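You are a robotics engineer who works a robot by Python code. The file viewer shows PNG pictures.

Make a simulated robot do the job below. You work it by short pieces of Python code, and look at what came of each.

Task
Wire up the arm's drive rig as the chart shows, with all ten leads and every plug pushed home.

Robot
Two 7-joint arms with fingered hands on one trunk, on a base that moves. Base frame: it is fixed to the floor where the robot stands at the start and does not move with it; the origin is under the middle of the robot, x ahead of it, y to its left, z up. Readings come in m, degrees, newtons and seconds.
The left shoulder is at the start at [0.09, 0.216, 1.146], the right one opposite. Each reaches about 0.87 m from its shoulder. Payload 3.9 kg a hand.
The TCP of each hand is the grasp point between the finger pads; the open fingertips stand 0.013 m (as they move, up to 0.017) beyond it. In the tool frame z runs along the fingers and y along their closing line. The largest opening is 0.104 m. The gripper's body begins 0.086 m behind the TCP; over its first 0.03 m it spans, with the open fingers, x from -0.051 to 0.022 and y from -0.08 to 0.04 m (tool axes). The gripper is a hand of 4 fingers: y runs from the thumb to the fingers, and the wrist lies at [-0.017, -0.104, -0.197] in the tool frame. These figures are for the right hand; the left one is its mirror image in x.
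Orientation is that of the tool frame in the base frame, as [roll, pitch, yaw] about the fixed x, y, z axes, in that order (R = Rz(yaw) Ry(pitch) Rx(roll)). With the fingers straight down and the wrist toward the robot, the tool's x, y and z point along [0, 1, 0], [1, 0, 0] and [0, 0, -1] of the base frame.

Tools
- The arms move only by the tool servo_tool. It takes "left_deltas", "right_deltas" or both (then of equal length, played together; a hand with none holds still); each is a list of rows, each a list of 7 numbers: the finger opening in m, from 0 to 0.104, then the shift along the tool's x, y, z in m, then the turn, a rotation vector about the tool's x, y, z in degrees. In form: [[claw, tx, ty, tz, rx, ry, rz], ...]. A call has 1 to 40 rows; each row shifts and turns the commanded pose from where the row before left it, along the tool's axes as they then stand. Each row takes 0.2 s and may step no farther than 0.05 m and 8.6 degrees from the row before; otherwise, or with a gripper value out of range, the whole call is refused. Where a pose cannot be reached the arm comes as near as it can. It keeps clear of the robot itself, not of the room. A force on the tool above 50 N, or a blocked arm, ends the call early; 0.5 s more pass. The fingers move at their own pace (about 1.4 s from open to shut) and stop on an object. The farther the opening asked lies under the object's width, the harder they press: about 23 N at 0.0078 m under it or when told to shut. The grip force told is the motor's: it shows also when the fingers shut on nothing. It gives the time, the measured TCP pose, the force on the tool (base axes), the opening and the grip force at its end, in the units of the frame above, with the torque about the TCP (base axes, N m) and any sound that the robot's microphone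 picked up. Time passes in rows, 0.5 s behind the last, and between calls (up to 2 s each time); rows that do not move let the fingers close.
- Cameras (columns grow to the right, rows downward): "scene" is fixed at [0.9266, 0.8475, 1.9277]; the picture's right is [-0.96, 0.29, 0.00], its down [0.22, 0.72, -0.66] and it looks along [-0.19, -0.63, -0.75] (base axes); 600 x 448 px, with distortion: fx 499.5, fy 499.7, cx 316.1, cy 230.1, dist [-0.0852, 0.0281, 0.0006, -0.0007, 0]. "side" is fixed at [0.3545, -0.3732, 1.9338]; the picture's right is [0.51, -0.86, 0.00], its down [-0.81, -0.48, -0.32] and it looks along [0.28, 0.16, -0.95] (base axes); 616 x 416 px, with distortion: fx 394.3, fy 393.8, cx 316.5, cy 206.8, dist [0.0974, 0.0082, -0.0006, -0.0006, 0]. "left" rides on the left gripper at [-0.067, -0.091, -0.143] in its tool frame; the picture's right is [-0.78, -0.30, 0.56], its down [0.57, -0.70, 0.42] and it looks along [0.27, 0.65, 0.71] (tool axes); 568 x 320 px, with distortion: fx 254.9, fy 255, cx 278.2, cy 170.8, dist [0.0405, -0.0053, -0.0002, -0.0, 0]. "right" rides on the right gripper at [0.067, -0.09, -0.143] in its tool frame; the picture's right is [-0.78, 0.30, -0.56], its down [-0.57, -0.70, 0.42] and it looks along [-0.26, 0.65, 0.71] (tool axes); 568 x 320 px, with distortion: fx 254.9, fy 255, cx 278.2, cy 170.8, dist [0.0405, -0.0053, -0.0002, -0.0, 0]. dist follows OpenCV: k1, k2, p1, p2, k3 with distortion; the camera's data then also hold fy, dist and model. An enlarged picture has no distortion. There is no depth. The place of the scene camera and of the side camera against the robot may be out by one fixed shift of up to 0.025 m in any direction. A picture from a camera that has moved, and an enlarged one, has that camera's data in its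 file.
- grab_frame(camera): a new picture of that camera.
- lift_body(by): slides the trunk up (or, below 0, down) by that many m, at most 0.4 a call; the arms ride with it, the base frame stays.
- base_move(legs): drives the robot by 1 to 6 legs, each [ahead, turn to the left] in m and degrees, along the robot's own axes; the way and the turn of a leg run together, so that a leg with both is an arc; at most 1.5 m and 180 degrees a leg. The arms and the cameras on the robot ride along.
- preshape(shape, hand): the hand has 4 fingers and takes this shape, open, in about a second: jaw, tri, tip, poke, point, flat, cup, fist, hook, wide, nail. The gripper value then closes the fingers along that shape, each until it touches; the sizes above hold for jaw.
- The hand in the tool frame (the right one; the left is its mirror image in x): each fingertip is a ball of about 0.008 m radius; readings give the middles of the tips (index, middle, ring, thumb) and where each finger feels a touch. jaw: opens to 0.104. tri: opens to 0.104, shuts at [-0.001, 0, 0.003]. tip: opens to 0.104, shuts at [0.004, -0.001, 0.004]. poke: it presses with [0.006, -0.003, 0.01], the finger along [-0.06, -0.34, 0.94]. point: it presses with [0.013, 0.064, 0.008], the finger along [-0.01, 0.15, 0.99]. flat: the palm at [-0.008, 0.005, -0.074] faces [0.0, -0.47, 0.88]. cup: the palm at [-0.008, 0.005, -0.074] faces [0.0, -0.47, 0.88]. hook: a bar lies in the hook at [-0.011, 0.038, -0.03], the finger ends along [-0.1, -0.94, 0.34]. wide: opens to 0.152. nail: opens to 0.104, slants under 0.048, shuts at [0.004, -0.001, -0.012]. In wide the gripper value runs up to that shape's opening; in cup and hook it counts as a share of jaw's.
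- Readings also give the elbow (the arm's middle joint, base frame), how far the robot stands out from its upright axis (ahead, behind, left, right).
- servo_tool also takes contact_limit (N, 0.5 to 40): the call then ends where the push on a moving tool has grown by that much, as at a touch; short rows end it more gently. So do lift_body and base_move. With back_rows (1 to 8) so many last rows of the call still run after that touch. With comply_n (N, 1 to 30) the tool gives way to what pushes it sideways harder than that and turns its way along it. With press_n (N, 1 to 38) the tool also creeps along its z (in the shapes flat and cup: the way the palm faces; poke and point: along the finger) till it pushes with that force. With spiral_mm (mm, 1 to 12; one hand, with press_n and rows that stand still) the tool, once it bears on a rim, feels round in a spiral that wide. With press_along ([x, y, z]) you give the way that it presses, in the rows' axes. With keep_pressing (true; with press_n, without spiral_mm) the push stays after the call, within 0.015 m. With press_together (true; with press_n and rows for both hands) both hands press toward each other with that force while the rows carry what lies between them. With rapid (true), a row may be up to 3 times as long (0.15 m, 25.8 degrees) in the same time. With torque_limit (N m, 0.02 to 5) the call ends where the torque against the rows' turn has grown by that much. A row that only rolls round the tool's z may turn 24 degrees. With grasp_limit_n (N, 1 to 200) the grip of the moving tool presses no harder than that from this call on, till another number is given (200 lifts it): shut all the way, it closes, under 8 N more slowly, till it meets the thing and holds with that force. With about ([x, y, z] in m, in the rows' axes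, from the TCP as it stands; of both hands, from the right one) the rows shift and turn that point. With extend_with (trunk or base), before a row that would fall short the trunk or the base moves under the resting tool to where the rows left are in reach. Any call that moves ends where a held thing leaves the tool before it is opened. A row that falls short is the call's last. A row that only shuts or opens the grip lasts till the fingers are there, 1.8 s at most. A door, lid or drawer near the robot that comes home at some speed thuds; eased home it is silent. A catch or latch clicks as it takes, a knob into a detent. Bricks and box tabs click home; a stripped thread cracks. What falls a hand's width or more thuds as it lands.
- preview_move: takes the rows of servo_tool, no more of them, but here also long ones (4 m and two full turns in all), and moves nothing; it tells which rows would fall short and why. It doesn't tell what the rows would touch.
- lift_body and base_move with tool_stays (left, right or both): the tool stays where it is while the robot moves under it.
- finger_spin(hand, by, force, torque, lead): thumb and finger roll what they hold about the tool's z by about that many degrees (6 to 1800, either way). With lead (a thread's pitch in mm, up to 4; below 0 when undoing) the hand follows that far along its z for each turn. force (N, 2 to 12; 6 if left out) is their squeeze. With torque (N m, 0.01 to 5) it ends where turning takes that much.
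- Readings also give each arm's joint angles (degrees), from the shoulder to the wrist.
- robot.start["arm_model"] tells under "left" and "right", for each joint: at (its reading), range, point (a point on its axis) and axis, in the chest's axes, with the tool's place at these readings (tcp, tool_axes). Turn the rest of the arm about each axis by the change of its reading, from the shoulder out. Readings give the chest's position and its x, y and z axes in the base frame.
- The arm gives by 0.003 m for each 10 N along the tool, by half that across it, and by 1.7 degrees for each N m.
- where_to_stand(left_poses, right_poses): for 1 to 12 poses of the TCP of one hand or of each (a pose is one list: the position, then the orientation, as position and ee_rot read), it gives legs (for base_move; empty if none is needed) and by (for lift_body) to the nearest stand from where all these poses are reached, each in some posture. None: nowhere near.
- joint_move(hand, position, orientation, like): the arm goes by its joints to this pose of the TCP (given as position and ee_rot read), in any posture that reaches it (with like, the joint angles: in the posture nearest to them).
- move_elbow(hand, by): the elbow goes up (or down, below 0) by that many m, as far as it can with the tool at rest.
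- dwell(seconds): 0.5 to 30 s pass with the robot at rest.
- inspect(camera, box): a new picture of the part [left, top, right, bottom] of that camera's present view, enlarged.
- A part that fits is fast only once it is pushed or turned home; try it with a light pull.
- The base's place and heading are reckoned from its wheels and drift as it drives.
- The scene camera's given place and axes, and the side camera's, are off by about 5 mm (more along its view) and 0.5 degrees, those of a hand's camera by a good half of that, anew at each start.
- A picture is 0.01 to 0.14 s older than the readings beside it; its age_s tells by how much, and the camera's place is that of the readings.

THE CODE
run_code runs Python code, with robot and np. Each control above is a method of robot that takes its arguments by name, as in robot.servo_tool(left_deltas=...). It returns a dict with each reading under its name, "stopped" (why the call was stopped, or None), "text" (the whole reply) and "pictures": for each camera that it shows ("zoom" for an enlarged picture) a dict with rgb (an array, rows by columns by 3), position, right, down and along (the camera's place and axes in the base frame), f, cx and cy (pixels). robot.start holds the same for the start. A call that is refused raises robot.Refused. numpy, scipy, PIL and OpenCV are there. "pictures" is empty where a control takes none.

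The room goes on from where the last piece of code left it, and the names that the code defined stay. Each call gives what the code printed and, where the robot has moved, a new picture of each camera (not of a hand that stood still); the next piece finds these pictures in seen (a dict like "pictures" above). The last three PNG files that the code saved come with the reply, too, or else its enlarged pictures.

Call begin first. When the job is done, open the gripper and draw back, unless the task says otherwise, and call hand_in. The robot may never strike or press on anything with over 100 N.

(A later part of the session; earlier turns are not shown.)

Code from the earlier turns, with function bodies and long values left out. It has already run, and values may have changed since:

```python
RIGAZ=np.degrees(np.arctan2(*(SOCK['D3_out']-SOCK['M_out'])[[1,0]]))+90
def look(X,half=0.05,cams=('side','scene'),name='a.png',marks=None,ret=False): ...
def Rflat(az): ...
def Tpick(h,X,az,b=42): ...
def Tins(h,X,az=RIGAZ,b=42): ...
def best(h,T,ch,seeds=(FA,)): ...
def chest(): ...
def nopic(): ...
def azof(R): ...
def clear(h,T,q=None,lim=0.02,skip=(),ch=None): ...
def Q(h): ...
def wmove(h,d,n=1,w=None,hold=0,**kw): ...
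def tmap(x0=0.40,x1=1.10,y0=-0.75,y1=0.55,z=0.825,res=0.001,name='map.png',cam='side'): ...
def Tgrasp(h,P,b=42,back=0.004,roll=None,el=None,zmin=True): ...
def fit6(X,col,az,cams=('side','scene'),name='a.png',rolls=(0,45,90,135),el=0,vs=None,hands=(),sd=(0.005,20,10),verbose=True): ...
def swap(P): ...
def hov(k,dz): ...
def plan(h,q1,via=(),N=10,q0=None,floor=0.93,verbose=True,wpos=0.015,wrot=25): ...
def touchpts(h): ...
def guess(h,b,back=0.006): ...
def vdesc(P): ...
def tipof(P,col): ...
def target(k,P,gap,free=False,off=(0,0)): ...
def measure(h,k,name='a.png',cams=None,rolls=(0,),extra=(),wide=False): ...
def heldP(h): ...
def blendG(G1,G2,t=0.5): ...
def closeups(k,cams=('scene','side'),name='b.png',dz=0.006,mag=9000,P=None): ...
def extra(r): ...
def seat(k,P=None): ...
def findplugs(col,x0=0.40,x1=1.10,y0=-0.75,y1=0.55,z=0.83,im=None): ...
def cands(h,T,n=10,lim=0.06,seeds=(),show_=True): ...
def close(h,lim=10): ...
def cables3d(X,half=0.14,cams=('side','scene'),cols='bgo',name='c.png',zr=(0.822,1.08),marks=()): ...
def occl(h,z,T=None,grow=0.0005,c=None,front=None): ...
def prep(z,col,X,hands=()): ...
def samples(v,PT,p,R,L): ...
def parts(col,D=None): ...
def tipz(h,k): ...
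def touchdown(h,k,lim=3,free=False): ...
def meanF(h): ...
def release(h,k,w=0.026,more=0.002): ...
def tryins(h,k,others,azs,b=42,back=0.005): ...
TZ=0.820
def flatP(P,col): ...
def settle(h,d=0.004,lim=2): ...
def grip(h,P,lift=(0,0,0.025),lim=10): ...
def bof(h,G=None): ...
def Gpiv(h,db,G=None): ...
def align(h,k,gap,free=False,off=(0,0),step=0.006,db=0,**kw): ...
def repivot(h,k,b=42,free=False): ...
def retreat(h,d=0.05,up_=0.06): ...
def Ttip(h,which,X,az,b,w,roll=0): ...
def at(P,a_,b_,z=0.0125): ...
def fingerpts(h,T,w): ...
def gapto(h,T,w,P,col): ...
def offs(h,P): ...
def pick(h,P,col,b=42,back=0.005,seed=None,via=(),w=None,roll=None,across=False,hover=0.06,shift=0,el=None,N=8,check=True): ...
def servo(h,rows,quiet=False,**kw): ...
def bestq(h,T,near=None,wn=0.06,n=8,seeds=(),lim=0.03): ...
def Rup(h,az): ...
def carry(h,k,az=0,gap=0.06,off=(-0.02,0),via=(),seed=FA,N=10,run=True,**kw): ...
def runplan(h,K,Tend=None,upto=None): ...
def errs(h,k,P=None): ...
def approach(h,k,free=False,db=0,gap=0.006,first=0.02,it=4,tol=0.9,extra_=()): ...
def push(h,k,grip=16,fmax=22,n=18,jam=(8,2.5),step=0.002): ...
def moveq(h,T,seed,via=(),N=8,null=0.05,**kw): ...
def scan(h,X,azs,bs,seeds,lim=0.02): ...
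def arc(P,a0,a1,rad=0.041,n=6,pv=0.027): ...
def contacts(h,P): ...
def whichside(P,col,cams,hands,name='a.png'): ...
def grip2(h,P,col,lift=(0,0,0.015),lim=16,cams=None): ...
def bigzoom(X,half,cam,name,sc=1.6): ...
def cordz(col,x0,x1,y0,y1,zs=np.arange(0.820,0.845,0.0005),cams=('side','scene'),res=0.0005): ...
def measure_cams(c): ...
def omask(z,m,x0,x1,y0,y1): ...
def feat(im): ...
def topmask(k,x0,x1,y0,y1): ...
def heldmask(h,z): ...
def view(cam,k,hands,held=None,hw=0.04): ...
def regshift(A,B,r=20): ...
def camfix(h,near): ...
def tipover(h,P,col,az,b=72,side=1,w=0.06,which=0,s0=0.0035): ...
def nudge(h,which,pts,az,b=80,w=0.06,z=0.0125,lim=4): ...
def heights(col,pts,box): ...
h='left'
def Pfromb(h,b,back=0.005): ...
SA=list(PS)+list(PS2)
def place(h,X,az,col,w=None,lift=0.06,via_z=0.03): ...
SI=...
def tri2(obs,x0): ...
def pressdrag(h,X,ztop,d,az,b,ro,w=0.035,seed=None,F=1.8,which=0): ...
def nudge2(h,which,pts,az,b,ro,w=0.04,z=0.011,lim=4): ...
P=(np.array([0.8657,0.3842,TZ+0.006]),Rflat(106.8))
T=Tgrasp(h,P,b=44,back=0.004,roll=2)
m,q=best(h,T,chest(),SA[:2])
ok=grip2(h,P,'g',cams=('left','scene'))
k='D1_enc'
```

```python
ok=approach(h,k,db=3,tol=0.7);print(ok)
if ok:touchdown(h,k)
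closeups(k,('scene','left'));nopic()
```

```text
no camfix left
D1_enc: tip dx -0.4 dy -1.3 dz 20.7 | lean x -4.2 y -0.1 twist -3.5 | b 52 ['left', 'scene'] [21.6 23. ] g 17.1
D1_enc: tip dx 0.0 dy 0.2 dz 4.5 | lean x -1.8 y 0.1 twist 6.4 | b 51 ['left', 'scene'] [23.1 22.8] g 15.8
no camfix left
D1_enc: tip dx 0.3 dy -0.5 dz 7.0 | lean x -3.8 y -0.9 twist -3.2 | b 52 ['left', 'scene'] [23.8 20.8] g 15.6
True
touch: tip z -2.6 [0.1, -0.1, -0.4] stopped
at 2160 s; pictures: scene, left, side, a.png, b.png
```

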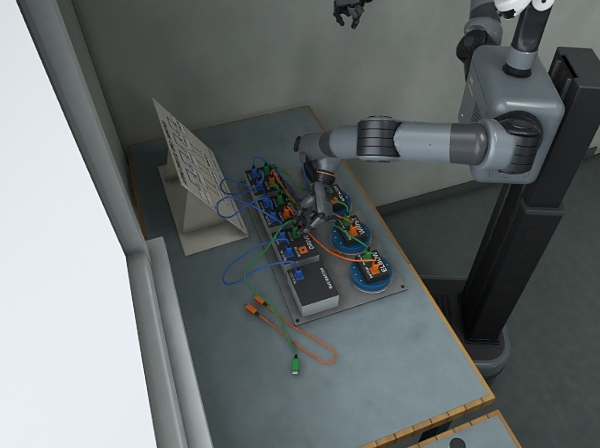

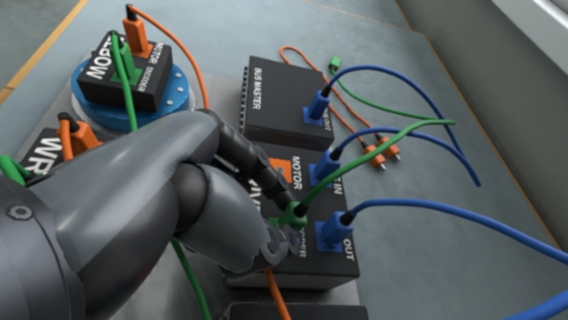

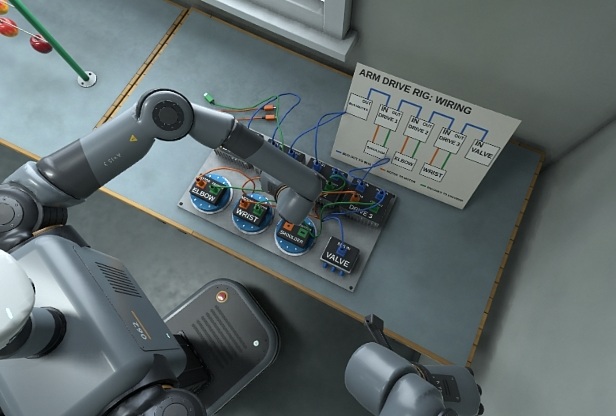

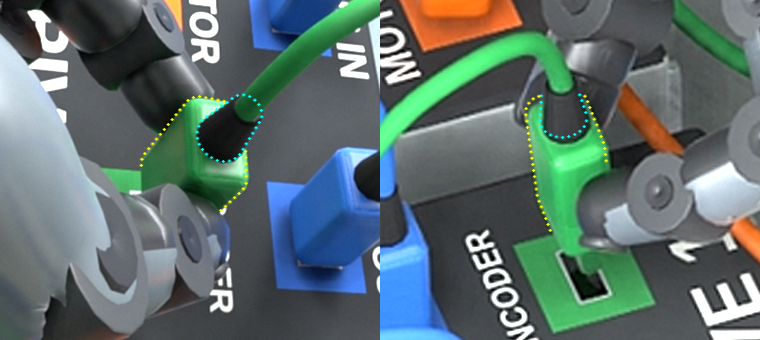

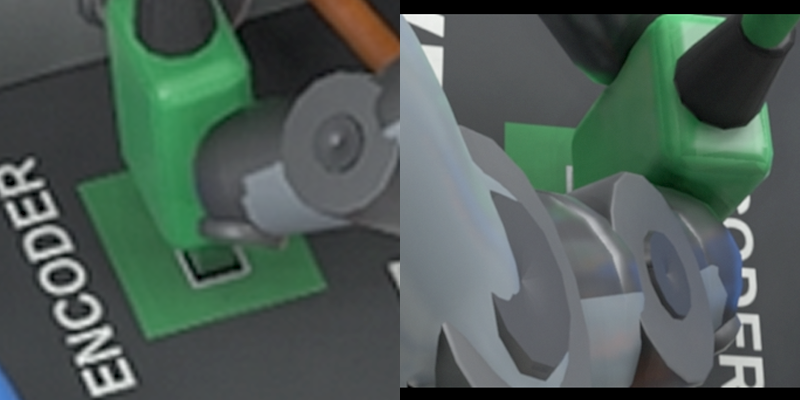

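```python
if push(h,k,jam=(7,2.0)):
    release(h,k,w=0.027,more=0.001);retreat(h,0.035,0.09)
closeups(k,('scene','left'));nopic()
```

```text
left p=[0.7016, -0.0452, 0.8965] F=[-1.7, -0.1, 8.4] w=0.0154 g=16.3 q=[93, 24, -116, 74, -102, 90, 39] | left_touch: [[-0.0057, 0.008, 0.0026], -, -, [-0.0008, -0.0091, 0.0016]] | heard: snap
push 2.1mm/3.7N 1.8mm/6.1N 4.2mm/8.3N 5.2mm/9.0N 6.6mm/12.3N 9.4mm/9.3N heard: snap F [-1.24  0.62  9.28] g 16.3 
home F [-1.77  0.11 11.28] depth 11.1
at 2177 s; pictures: scene, left, side, b.png
```

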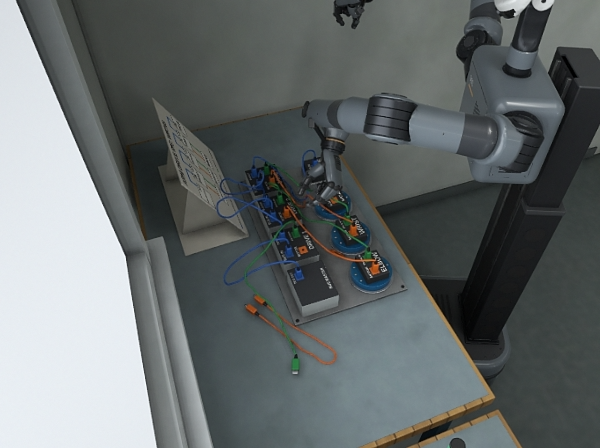

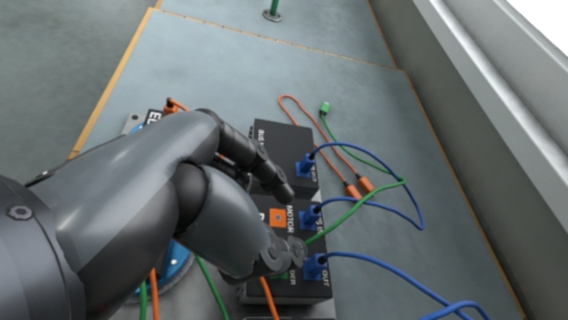

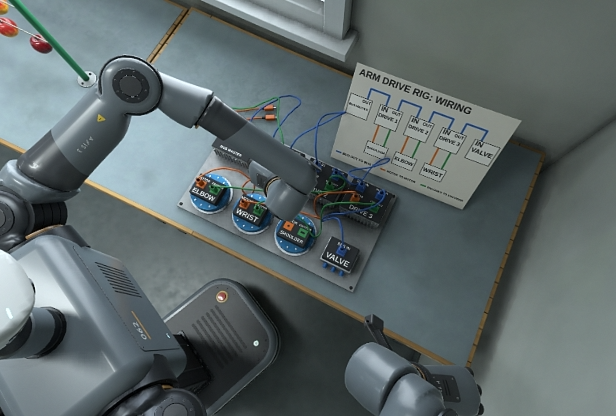

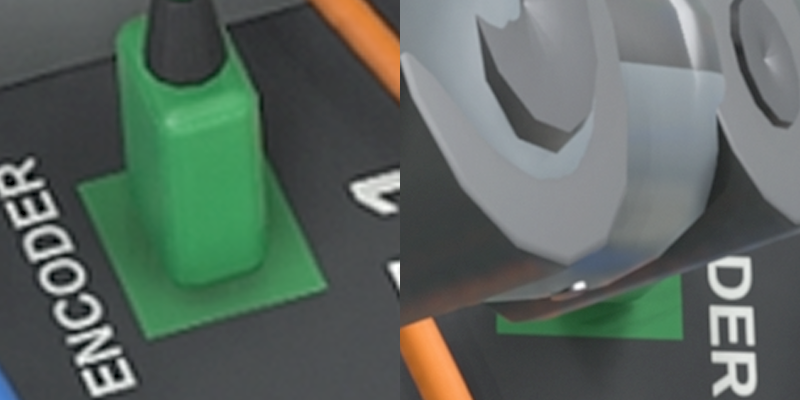

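```python
Gf=fit6([0.805,0.312,TZ+0.006],'g',80,cams=('scene','left'),hands=(h,),rolls=(0,),name='a.png')
for daz in (0,10,20,30,35):
    T=Tgrasp(h,(flatP(Gf,'g')[0],Rflat(azof(Gf[1])+daz)),b=44,back=0.004,roll=2);m,q=best(h,T,chest(),SA[:2]);print(daz,round(m),clear(h,T,q,0.025))
c,C=chest()
for k,azs in (('SH_enc',(0,)),('SH_mot',(-30,-15,0))):
  for az in azs:
    T=Tins(h,hov(k,0.02),RIGAZ+az,47);print(k,az,[(round(m),None if q is None else q.round().astype(int).tolist()) for m,q in [best(h,T,(c+[0,0,dz],C),SI[:2]+[[93,14,-111,50,-98,93,18]]) for dz in(-0.1,0,0.1)]],clear(h,T,None,0.012,skip=(k,)))
T=Tpick(h,[0.80,0.36,0.98],100,85);m,q=best(h,T,chest(),SA[:3]);moveq(h,T,q,via=[(0.68,0.12,1.08)],N=12)
look([0.58,-0.17,0.9],0.1,cams=('side','scene'),name='b.png');nopic()
```

```text
g p=[0.8046 0.3082 0.8256] az=72.6 el=-1.8 roll=-0.8 ['scene', 'left'] [55.9 32.6] coarse 1306 alts [(89, -1)]
0 3 [('table', 'iPIP', 24), ('drives', 'cam', -26)]
10 14 [('table', 'iPIP', 24), ('drives', 'cam', -26)]
20 24 [('table', 'iPIP', 24), ('drives', 'cam', -26), ('p:M_out', 'cam', 7), ('r:M_out', 'fore2', 18)]
30 32 [('table', 'iPIP', 24), ('drives', 'cam', -11), ('p:M_out', 'cam', 12), ('r:M_out', 'fore2', 2)]
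35 33 [('table', 'iPIP', 24), ('drives', 'cam', 5), ('p:M_out', 'fore2', 12), ('r:M_out', 'fore2', 0)]
SH_enc 0 [(14, [113, 3, -112, 70, -78, 101, 42]), (16, [97, -4, -113, 59, -88, 99, 44]), (10, [78, -13, -111, 39, -106, 98, 39])] [('SH', 'rPIP', 11)]
SH_mot -30 [(28, [119, 18, -113, 104, -96, 87, 39]), (29, [106, 9, -118, 94, -105, 85, 44]), (25, [89, 2, -121, 80, -116, 85, 44])] [('SH', 'itip', 12)]
SH_mot -15 [(23, [117, 14, -113, 93, -86, 92, 43]), (25, [104, 5, -117, 83, -95, 90, 47]), (22, [85, -1, -118, 68, -107, 90, 45])] [('SH', 'rPIP', 9)]
SH_mot 0 [(17, [114, 10, -114, 82, -77, 98, 47]), (19, [100, 3, -116, 72, -87, 96, 49]), (19, [81, -4, -115, 55, -101, 95, 47])] [('SH', 'rPIP', 11)]
plan cost 4.3 dev mm 5 zdev 4 margin 10 step 17.0 other 0.269 {}
left q [  41.  103.  -58.   90. -113.   51. -120.] wanted [  42.  103.  -60.   90. -113.   51. -120.]
at 2190 s; pictures: scene, left, side, a.png, b.png
```

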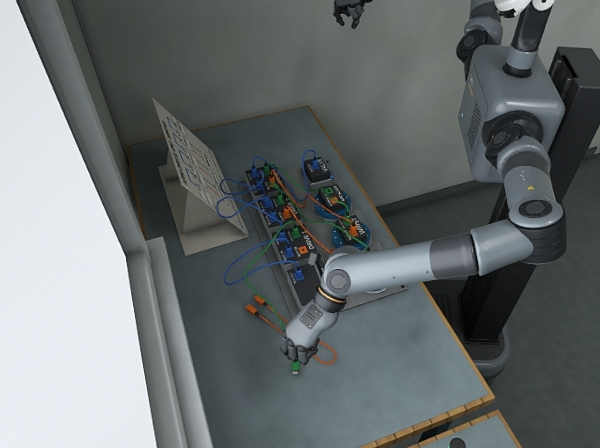

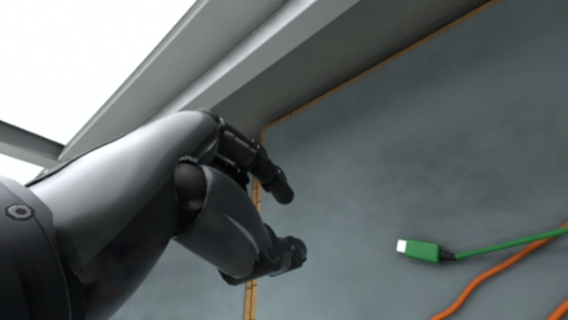

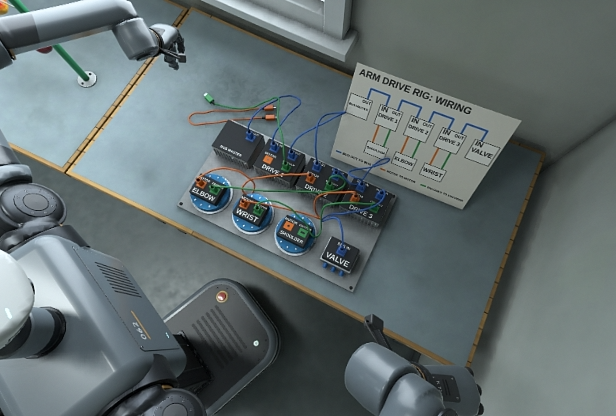

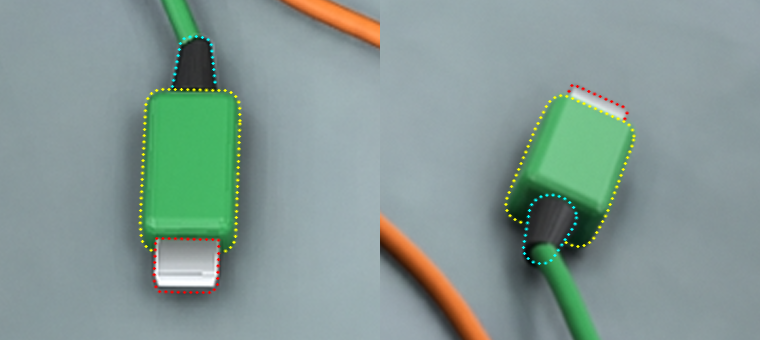

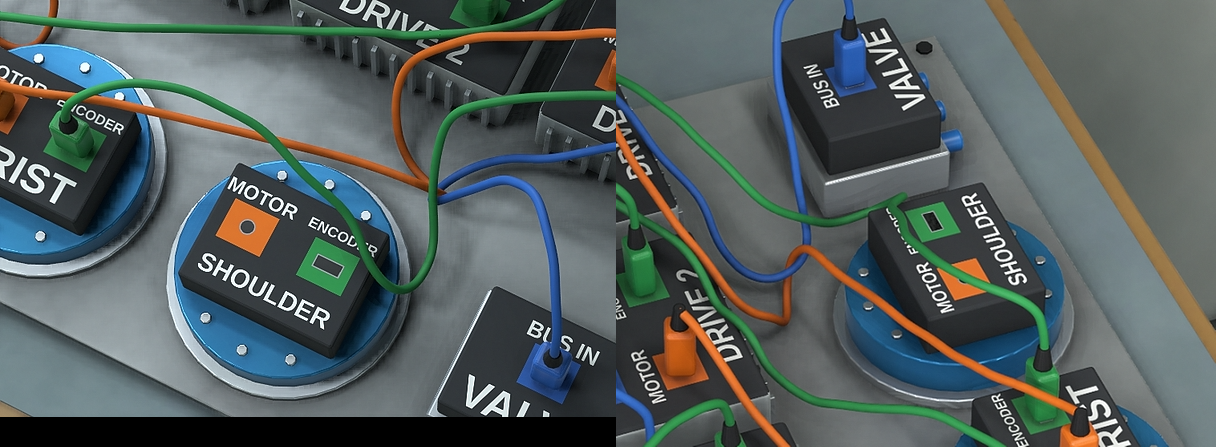

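```python
P=(np.array([0.8046,0.3082,TZ+0.006]),Rflat(75))
T=Tgrasp(h,P,b=75,back=0.0,roll=2);m,q=best(h,T,chest(),SA[:3]+[Q(h)]);print(m,q.round(),clear(h,T,q,0.02))
for X,az in (((0.835,0.32),118),((0.84,0.32),112)):
    T=Tgrasp(h,(np.r_[X,TZ+0.006],Rflat(az)),b=44,back=0.004,roll=2);m,q_=best(h,T,chest(),SA[:2]);print(X,az,round(m),clear(h,T,q_,0.03))
pick(h,P,'g',b=75,back=0.0,seed=q,hover=0.06,N=6)
ok=grip2(h,P,'g',cams=('left','scene'))
if ok:
    P=place(h,[0.835,0.32],124,'g',via_z=0.02,lift=0.07)
    Gf=fit6(np.r_[P[0][:2],TZ+0.006],'g',118,cams=('side','scene','left'),hands=(h,),rolls=(0,),name='a.png')
nopic()
```

```text
29.97249829070384 [  53.   86.  -85.   83. -134.   34. -120.] []
(0.835, 0.32) 118 27 [('table', 'iPIP', 24)]
(0.84, 0.32) 112 35 [('table', 'iPIP', 24)]
plan cost 0.2 dev mm 0 zdev 0 margin 37 step 4.0 other 0.497 {}
left q [  48.   93.  -74.   89. -127.   39. -130.] wanted [  53.   93.  -79.   89. -127.   38. -128.] 
at [-0.7  0.  -0.4] tips z [0.8298 0.8307]
tips z [0.8297 0.8306]
plug centre from pinch: ahead 0.4 left 0.6 up -5.3
tips z [0.829  0.8307] [-0.21 -0.1   3.18] plug centre from pinch: ahead 1.4 left 0.6 up -4.9
left p=[0.807, 0.3136, 0.8349] F=[1.2, -0.3, 3.8] w=0.0133 g=11.8 q=[48, 86, -78, 83, -135, 36, -121] | left_touch: [[-0.008, 0.0089, 0.0068], -, -, [-0.0013, -0.0101, 0.0017]]
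contact span 17.8 (array([-0.0057,  0.0073,  0.0052]), array([-0.0023, -0.01  ,  0.0026]))
g p=[0.8052 0.3094 0.8406] az=75.2 el=2.1 roll=1.5 ['left', 'scene'] [26.2 16.2] alts [(42, 2)]
contacts [array([-1.8, -9.6,  1.3]), array([-2.6,  8. ,  2.8])] b 77
sim margin 29 err 0.0 q [  56   68  -79   60 -129   68  -94] {}
placed p=[0.8335 0.3191 0.8278] az=124.1 el=0.3 roll=0.0 True
g p=[0.8329 0.3127 0.8253] az=89.1 el=-0.3 roll=2.2 ['side', 'scene', 'left'] [47.6 19.8 40. ] coarse 2318 alts [(107, 2)]
at 2218 s; pictures: scene, left, side, a.png
```

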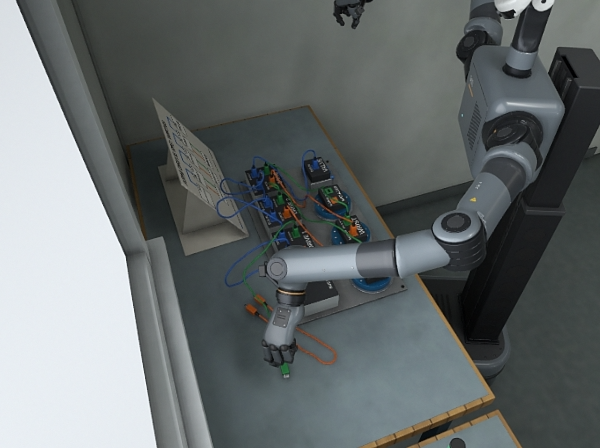

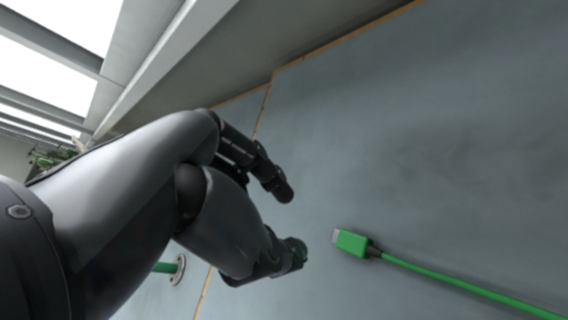

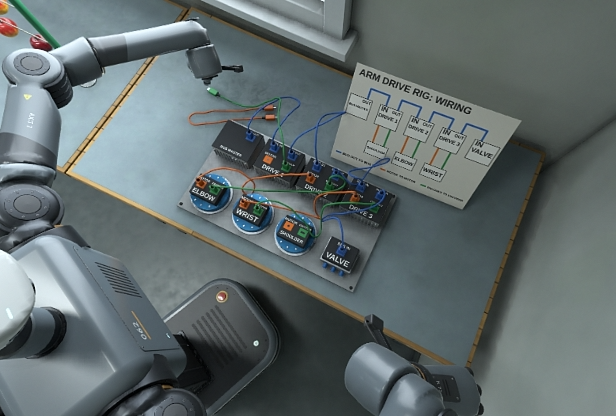

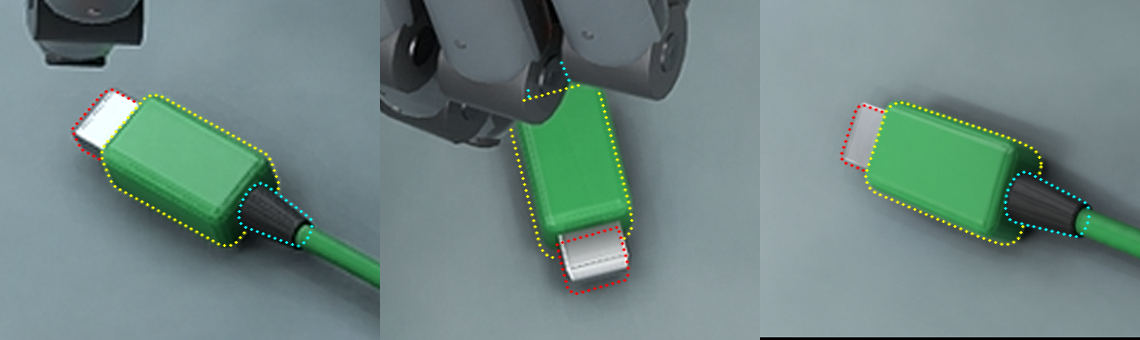

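```python
for b in (44,50,55,60):
  for daz in (0,6,10):
    T=Tgrasp(h,(flatP(Gf,'g')[0],Rflat(azof(Gf[1])+daz)),b=b,back=0.004,roll=2);m,q=best(h,T,chest(),SA[:2]);print(b,daz,round(m),[x for x in clear(h,T,q,0.025) if x[0]!='table'])
for b in (47,52,56,60):print(b,clear(h,Tins(h,hov('SH_enc',0.019),RIGAZ,b),None,0.015,skip=('SH_enc',)))
```

```text
44 0 23 [('drives', 'cam', -24), ('p:M_out', 'cam', 17), ('r:M_out', 'fore2', 23)]
44 6 28 [('drives', 'cam', -6), ('p:M_out', 'cam', 21), ('r:M_out', 'fore2', 14)]
44 10 32 [('drives', 'cam', 6), ('p:M_out', 'fore2', 20), ('r:M_out', 'fore2', 11)]
50 0 23 [('drives', 'cam', -8), ('p:M_out', 'cam', 22)]
50 6 28 [('drives', 'cam', -2), ('p:M_out', 'cam', 25)]
50 10 32 [('drives', 'cam', 9)]
55 0 23 [('drives', 'cam', 6)]
55 6 28 [('drives', 'cam', 10)]
55 10 31 [('drives', 'cam', 17)]
60 0 25 [('drives', 'cam', 19)]
60 6 29 [('drives', 'cam', 22)]
60 10 32 []
47 [('SH', 'rPIP', 10)]
52 [('SH', 'rPIP', 7)]
56 [('SH', 'rPIP', 4)]
60 [('SH', 'rPIP', 1)]
at 2218 s; pictures: none, as the robot has not moved
```

```python
P=(flatP(Gf,'g')[0],Rflat(azof(Gf[1])+10))
pick(h,P,'g',b=50,back=0.005,hover=0.06,w=0.030)
look(P[0],0.035,cams=('left','scene'),name='b.png');nopic()
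```

```text
tight [('drives', 'cam', 9)]
sim margin 22 err 0.0 q [  64   61  -94   64 -142   73 -109] {'drives': ('cam', 9)}
at [ 1.  -0.1 -0.1] tips z [0.8314 0.8305]
tips z [0.8313 0.8304]
plug centre from pinch: ahead 5.5 left -0.6 up -4.9
at 2225 s; pictures: scene, left, side, b.png
```

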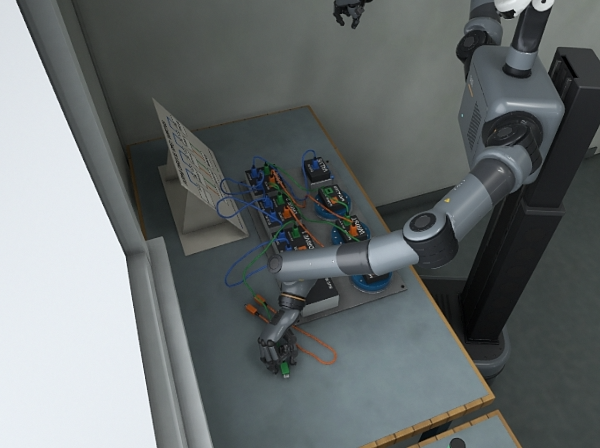

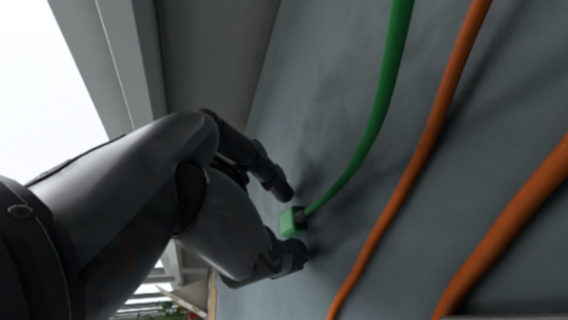

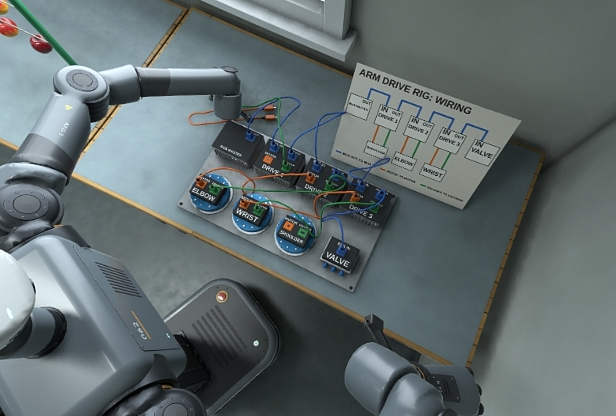

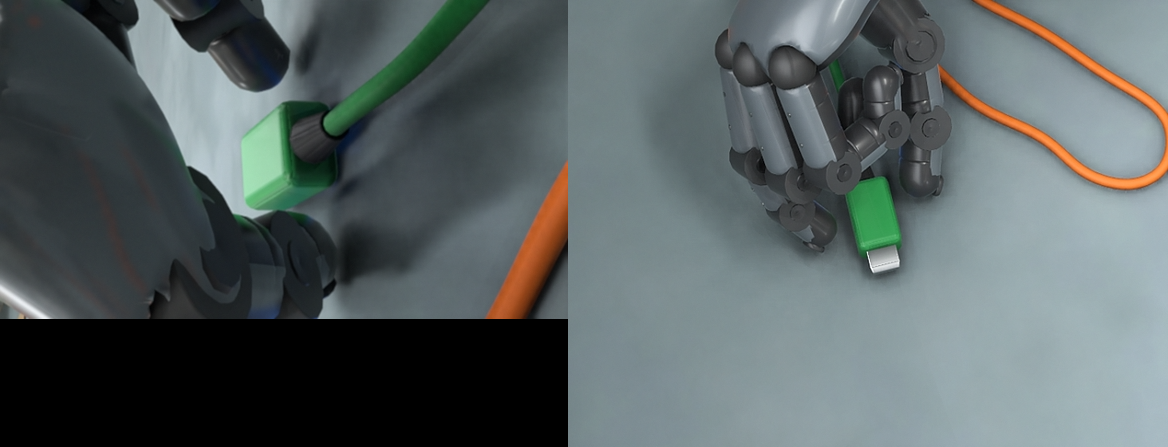

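```python
ok=grip2(h,P,'g',cams=('left','scene'))
k='SH_enc'
if ok:
    wmove(h,[0,-0.02,0.17],n=12)
    carry(h,k,az=0,seed=[97,-4,-113,59,-88,99,44],gap=0.07,off=(-0.03,0.0),via=[(0.70,0.18,1.12),(0.56,0.0,1.13),(0.52,-0.20,1.08)],run=False,N=14)
nopic()
```

```text
left p=[0.8321, 0.3108, 0.8356] F=[-0.4, -0.1, 0.5] w=0.0242 g=0.0 q=[58, 62, -83, 66, -148, 75, -112] | stopped in row 4 (left hand): the held thing left the tool; the commanded pose is now the measured one
tips z [0.8303 0.8308] [ 0.35 -0.28  1.88] plug centre from pinch: ahead 5.3 left -0.8 up -4.8
left p=[0.832, 0.3106, 0.8356] F=[1.2, -0.4, 3.0] w=0.0137 g=11.8 q=[58, 62, -83, 66, -148, 75, -112] | left_touch: [[-0.0061, 0.0108, 0.007], -, -, [-0.001, -0.0082, 0.0024]]
contact span 18.5 (array([-0.0055,  0.0094,  0.0047]), array([-0.0027, -0.0087,  0.0019]))
g p=[0.8325 0.3111 0.8407] az=90.9 el=-1.6 roll=3.9 ['left', 'scene'] [15.  32.5] alts [(47, 4)]
contacts [array([ -1.5, -10.2,   4. ]), array([-5.6,  7.5,  5.3])] b 49
ins q [  98.   -0. -112.   65.  -89.   94.   53.] margin 21
plan cost 6.0 dev mm 4 zdev 9 margin 10 step 14.0 other 0.118 {}
at 2238 s; pictures: scene, left, side, a.png
```

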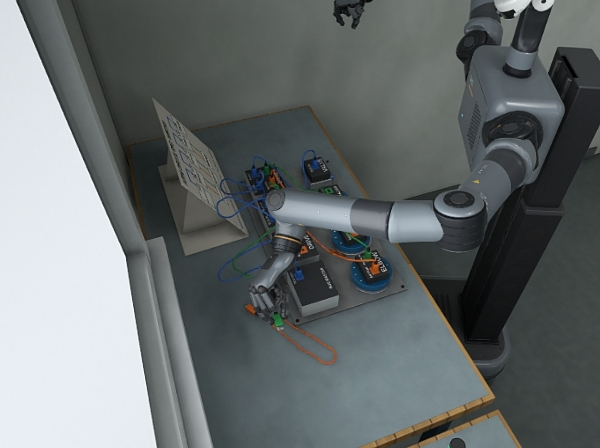

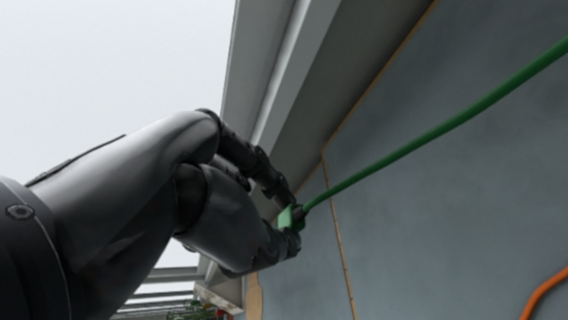

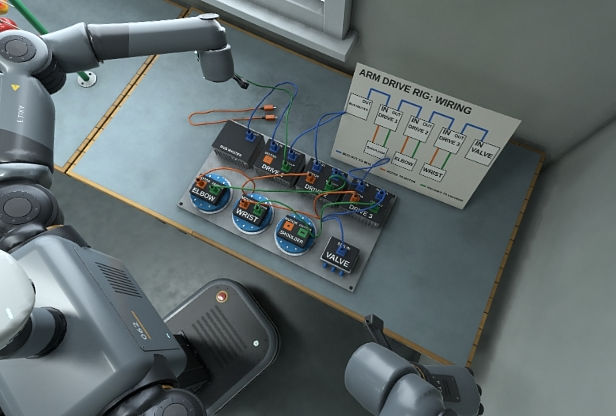

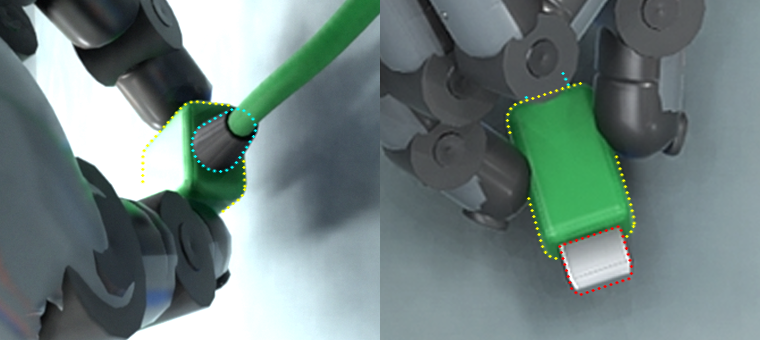

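```python
runplan(h,carry.K,carry.T)
measure(h,k,wide=True);print(contacts(h,heldP(h)))
look([0.62,-0.08,0.92],0.15,cams=('scene','left'),name='b.png');nopic()
```

```text
left q [ 110.    4. -108.   76.  -81.   97.   56.] wanted [ 109.    4. -108.   76.  -82.   98.   56.] 
no camfix left
SH_enc: tip dx -37.3 dy 1.4 dz 73.1 | lean x -12.1 y -6.5 twist -3.2 | b 61 ['left', 'scene'] [30.3 29. ] g 8.5
[array([ 0.3, -8.9,  3.2]), array([-2. , 10.3,  2. ])]
at 2254 s; pictures: scene, left, side, a.png, b.png
```

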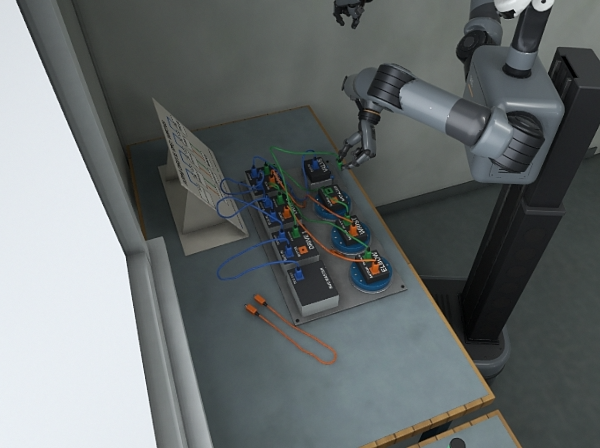

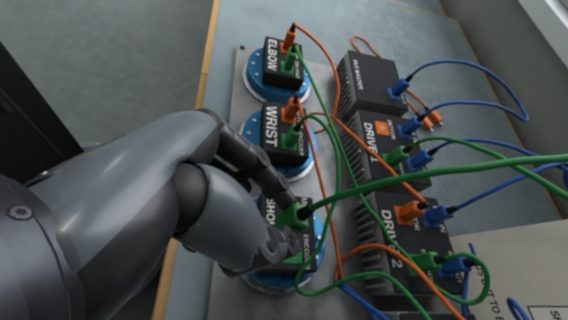

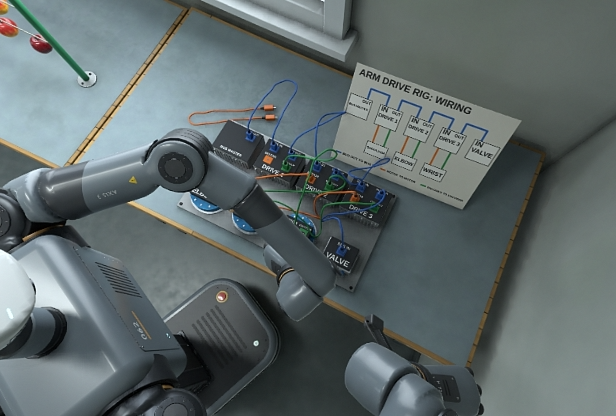

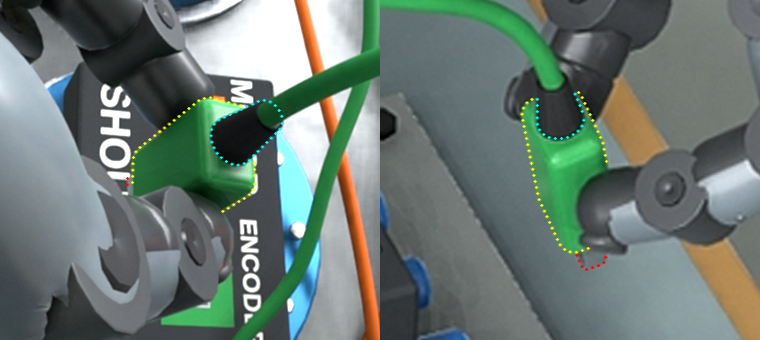

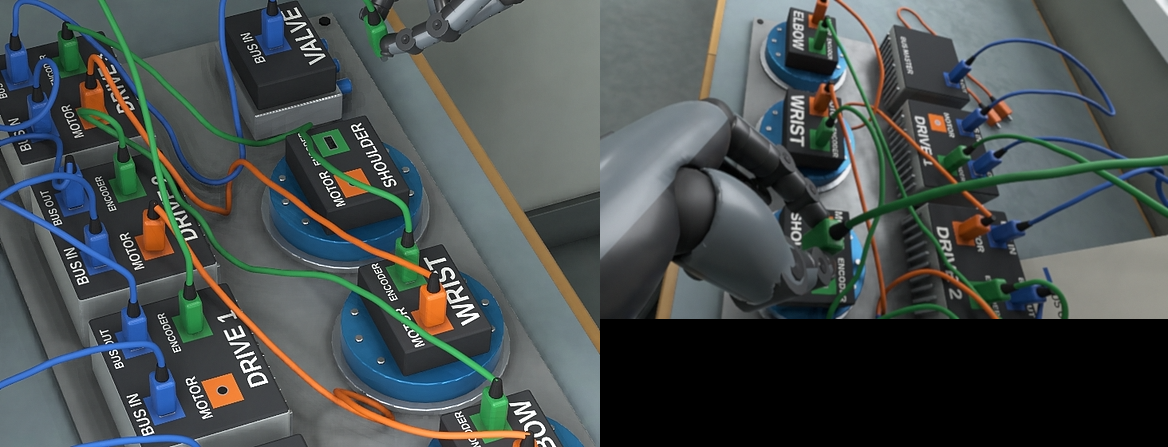

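```python
align(h,k,0.022,off=(-0.02,0),step=0.008,db=9,contact_limit=3.5);measure(h,k,wide=True,name=None)
db=max(0,bof(h)-51);print('db',db)
ok=approach(h,k,db=db,tol=0.7,first=0.012);print(ok,bof(h))
closeups(k,('scene','left'));nopic()
```

```text
SH_enc: tip dx -21.2 dy -0.1 dz 20.4 | lean x -9.9 y -0.3 twist 2.6 | b 62 ['left', 'scene'] [28.2 29.2] g 7.6
db 10.796953307930934
no camfix left
SH_enc: tip dx 1.3 dy 0.5 dz 13.6 | lean x -11.6 y -1.3 twist -5.2 | b 63 ['left', 'scene'] [23.1 25.8] g 7.3
no camfix left
SH_enc: tip dx 0.7 dy 0.1 dz 6.7 | lean x -10.6 y -0.5 twist 1.0 | b 63 ['left', 'scene'] [24.2 24. ] g 7.5
SH_enc: tip dx -0.8 dy -0.1 dz 4.9 | lean x -9.6 y 0.0 twist 3.8 | b 62 ['left', 'scene'] [26.6 23.5] g 7.1
no camfix left
SH_enc: tip dx 0.6 dy -0.4 dz 5.2 | lean x -10.4 y -1.1 twist -0.3 | b 63 ['left', 'scene'] [24.5 21.4] g 7.6
no camfix left
SH_enc: tip dx -0.5 dy -0.1 dz 4.4 | lean x -9.2 y -0.0 twist 4.3 | b 61 ['left', 'scene'] [25.3 23.2] g 6.9
True 61.3744892213126
at 2265 s; pictures: scene, left, side, a.png, b.png
```

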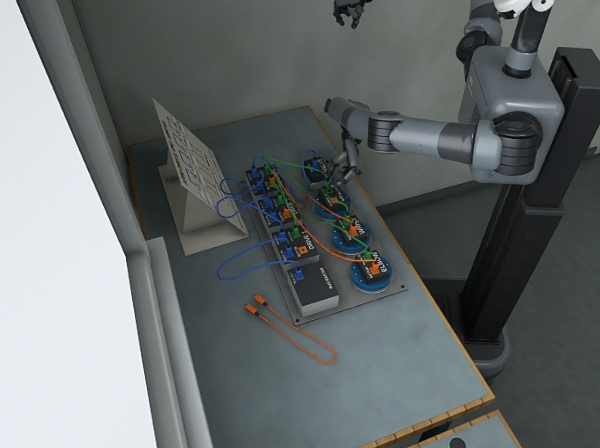

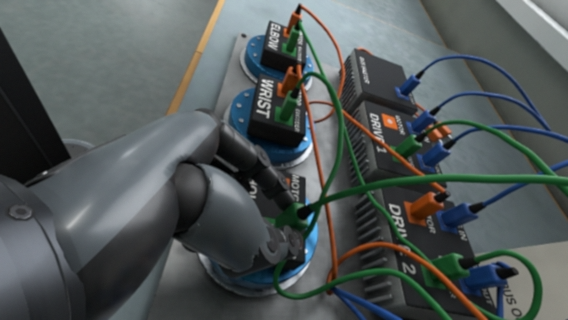

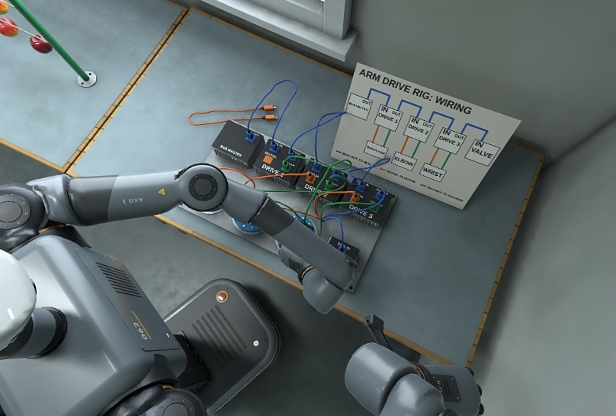

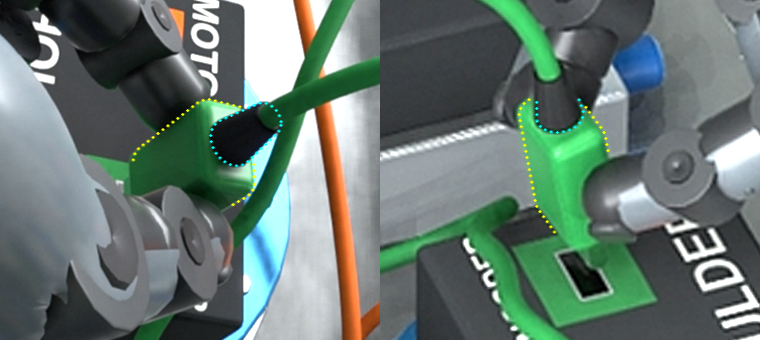

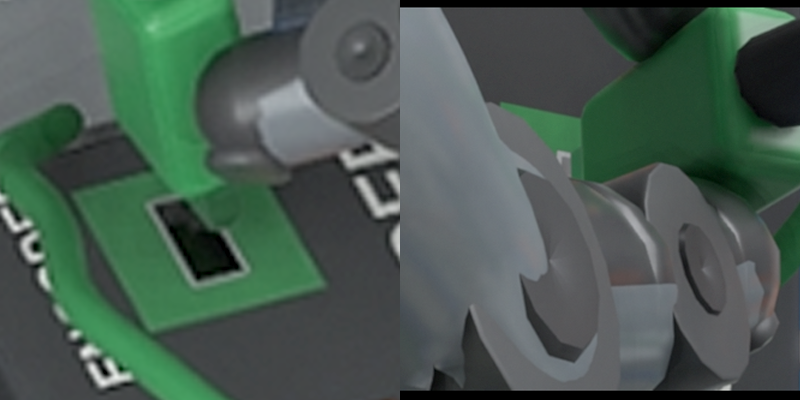

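```python
wmove(h,[0.0006,0,0],n=1,hold=1)
touchdown(h,k);measure(h,k)
closeups(k,('scene','left'));nopic()
```

```text
touch: tip z -2.4 [0.3, 0.2, 1.3] stopped 
SH_enc: tip dx 0.8 dy 0.1 dz -1.6 | lean x -6.0 y 1.0 twist 3.1 | b 58 ['left', 'scene'] [26.4 22. ] g 9.8
at 2267 s; pictures: scene, left, side, a.png, b.png
```

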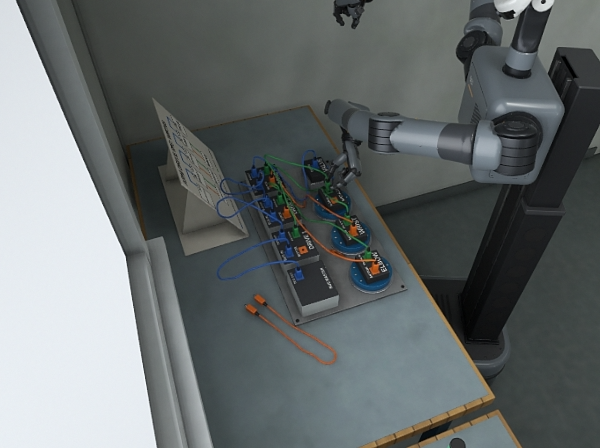

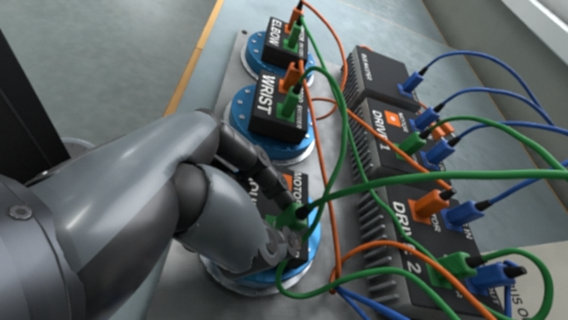

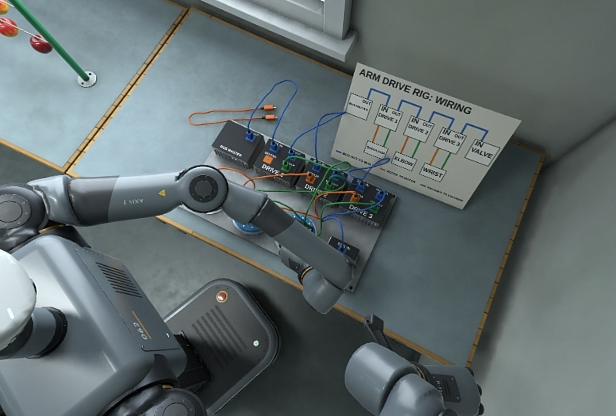

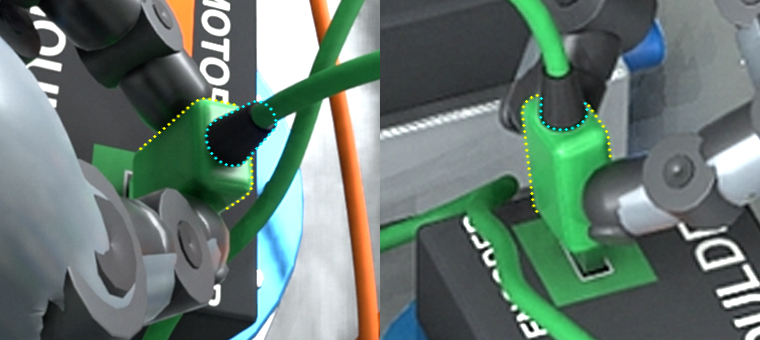

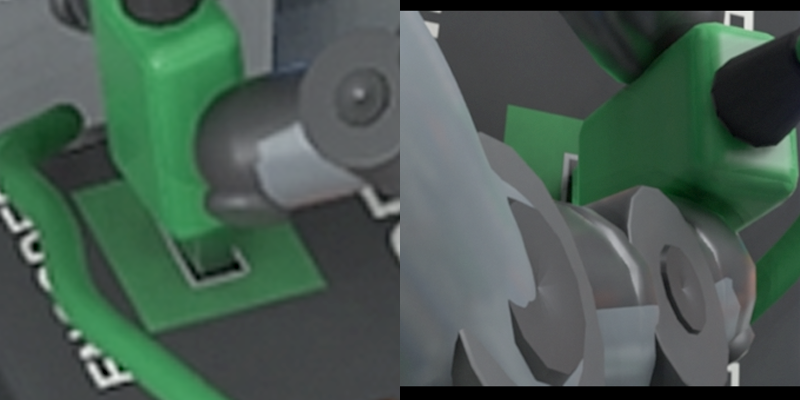

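```python
wmove(h,[0,0,-0.001],n=1,hold=2);repivot(h,k,51);measure(h,k,name=None)
t,lean,tw=errs(h,k,measure.P)
if t[2]<-1.0 and lean<5 and push(h,k,jam=(7,2.0)):
    release(h,k,w=0.027,more=0.001);retreat(h,0.035,0.08)
closeups(k,('scene','left'));nopic()
```

```text
repivot F [1.2, 0.2, 2.6]
SH_enc: tip dx 0.5 dy 0.5 dz -2.4 | lean x -0.1 y 1.2 twist 0.4 | b 51 ['left', 'scene'] [23.5 22.4] g 15.8
left p=[0.5566, -0.1895, 0.8958] F=[0.8, 1.3, 9.3] w=0.0131 g=16.2 q=[84, -2, -96, 57, -111, 111, 48] | left_touch: [[-0.0066, 0.0094, 0.0036], -, -, [-0.0016, -0.0088, 0.0027]] | heard: snap
push 3.9mm/5.1N 3.8mm/7.2N 5.9mm/9.7N 7.4mm/11.4N 10.4mm/9.5N heard: snap F [-0.02  0.92  9.49] g 16.2 
home F [0.34 0.39 9.41] depth 10.0
at 2285 s; pictures: scene, left, side, b.png
```

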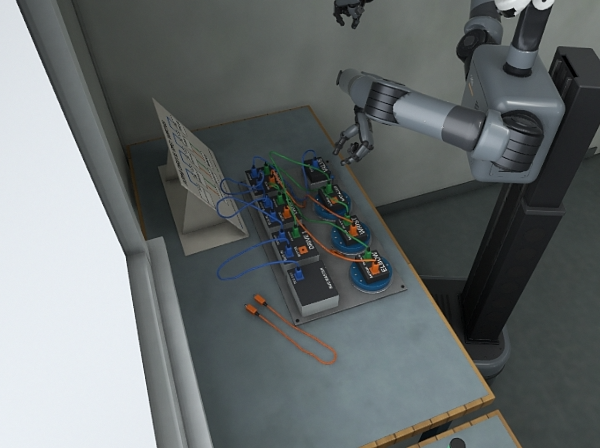

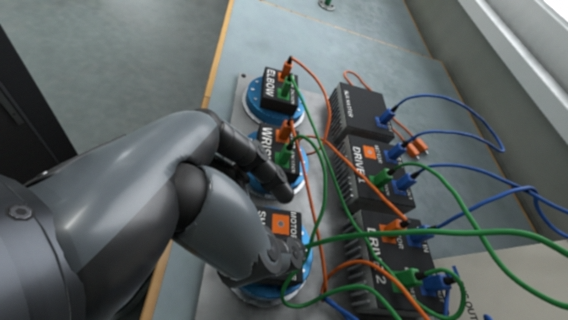

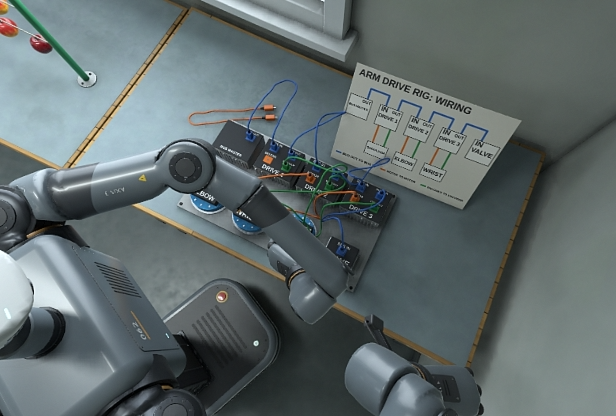

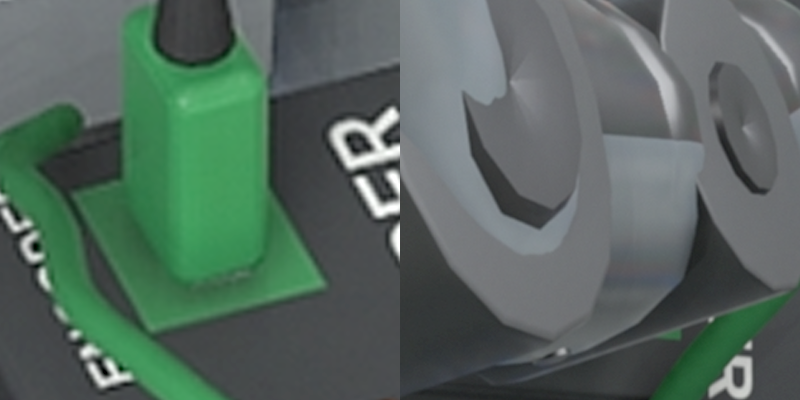

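```python
T=Ttip(h,0,[0.725,0.295,0.93],120,88,0.045,5);m,q=best(h,T,chest(),SA[:3]);print(m,q.round())
servo(h,[[0.045,0,0,0,0,0,0]]*2,quiet=True)
moveq(h,T,q,via=[(0.52,-0.12,1.09),(0.58,0.12,1.10),(0.68,0.27,1.02)],N=14)
im=tmap(0.55,1.0,0.0,0.5,name='map.png',cam='side')
look([0.725,0.295,0.822],0.05,cams=('side','left'),name='a.png',marks=[[0.725,0.295,0.822]]);nopic()
```

```text
34.802195004084936 [  40.  101.  -59.  109. -120.   71.  -83.]
plan cost 6.0 dev mm 7 zdev 4 margin 4 step 15.0 other 0.128 {}
left q [  40.  101.  -58.  110. -119.   72.  -84.] wanted [  40.  100.  -58.  109. -120.   72.  -83.]
at 2302 s; pictures: scene, left, side, map.png, a.png
```

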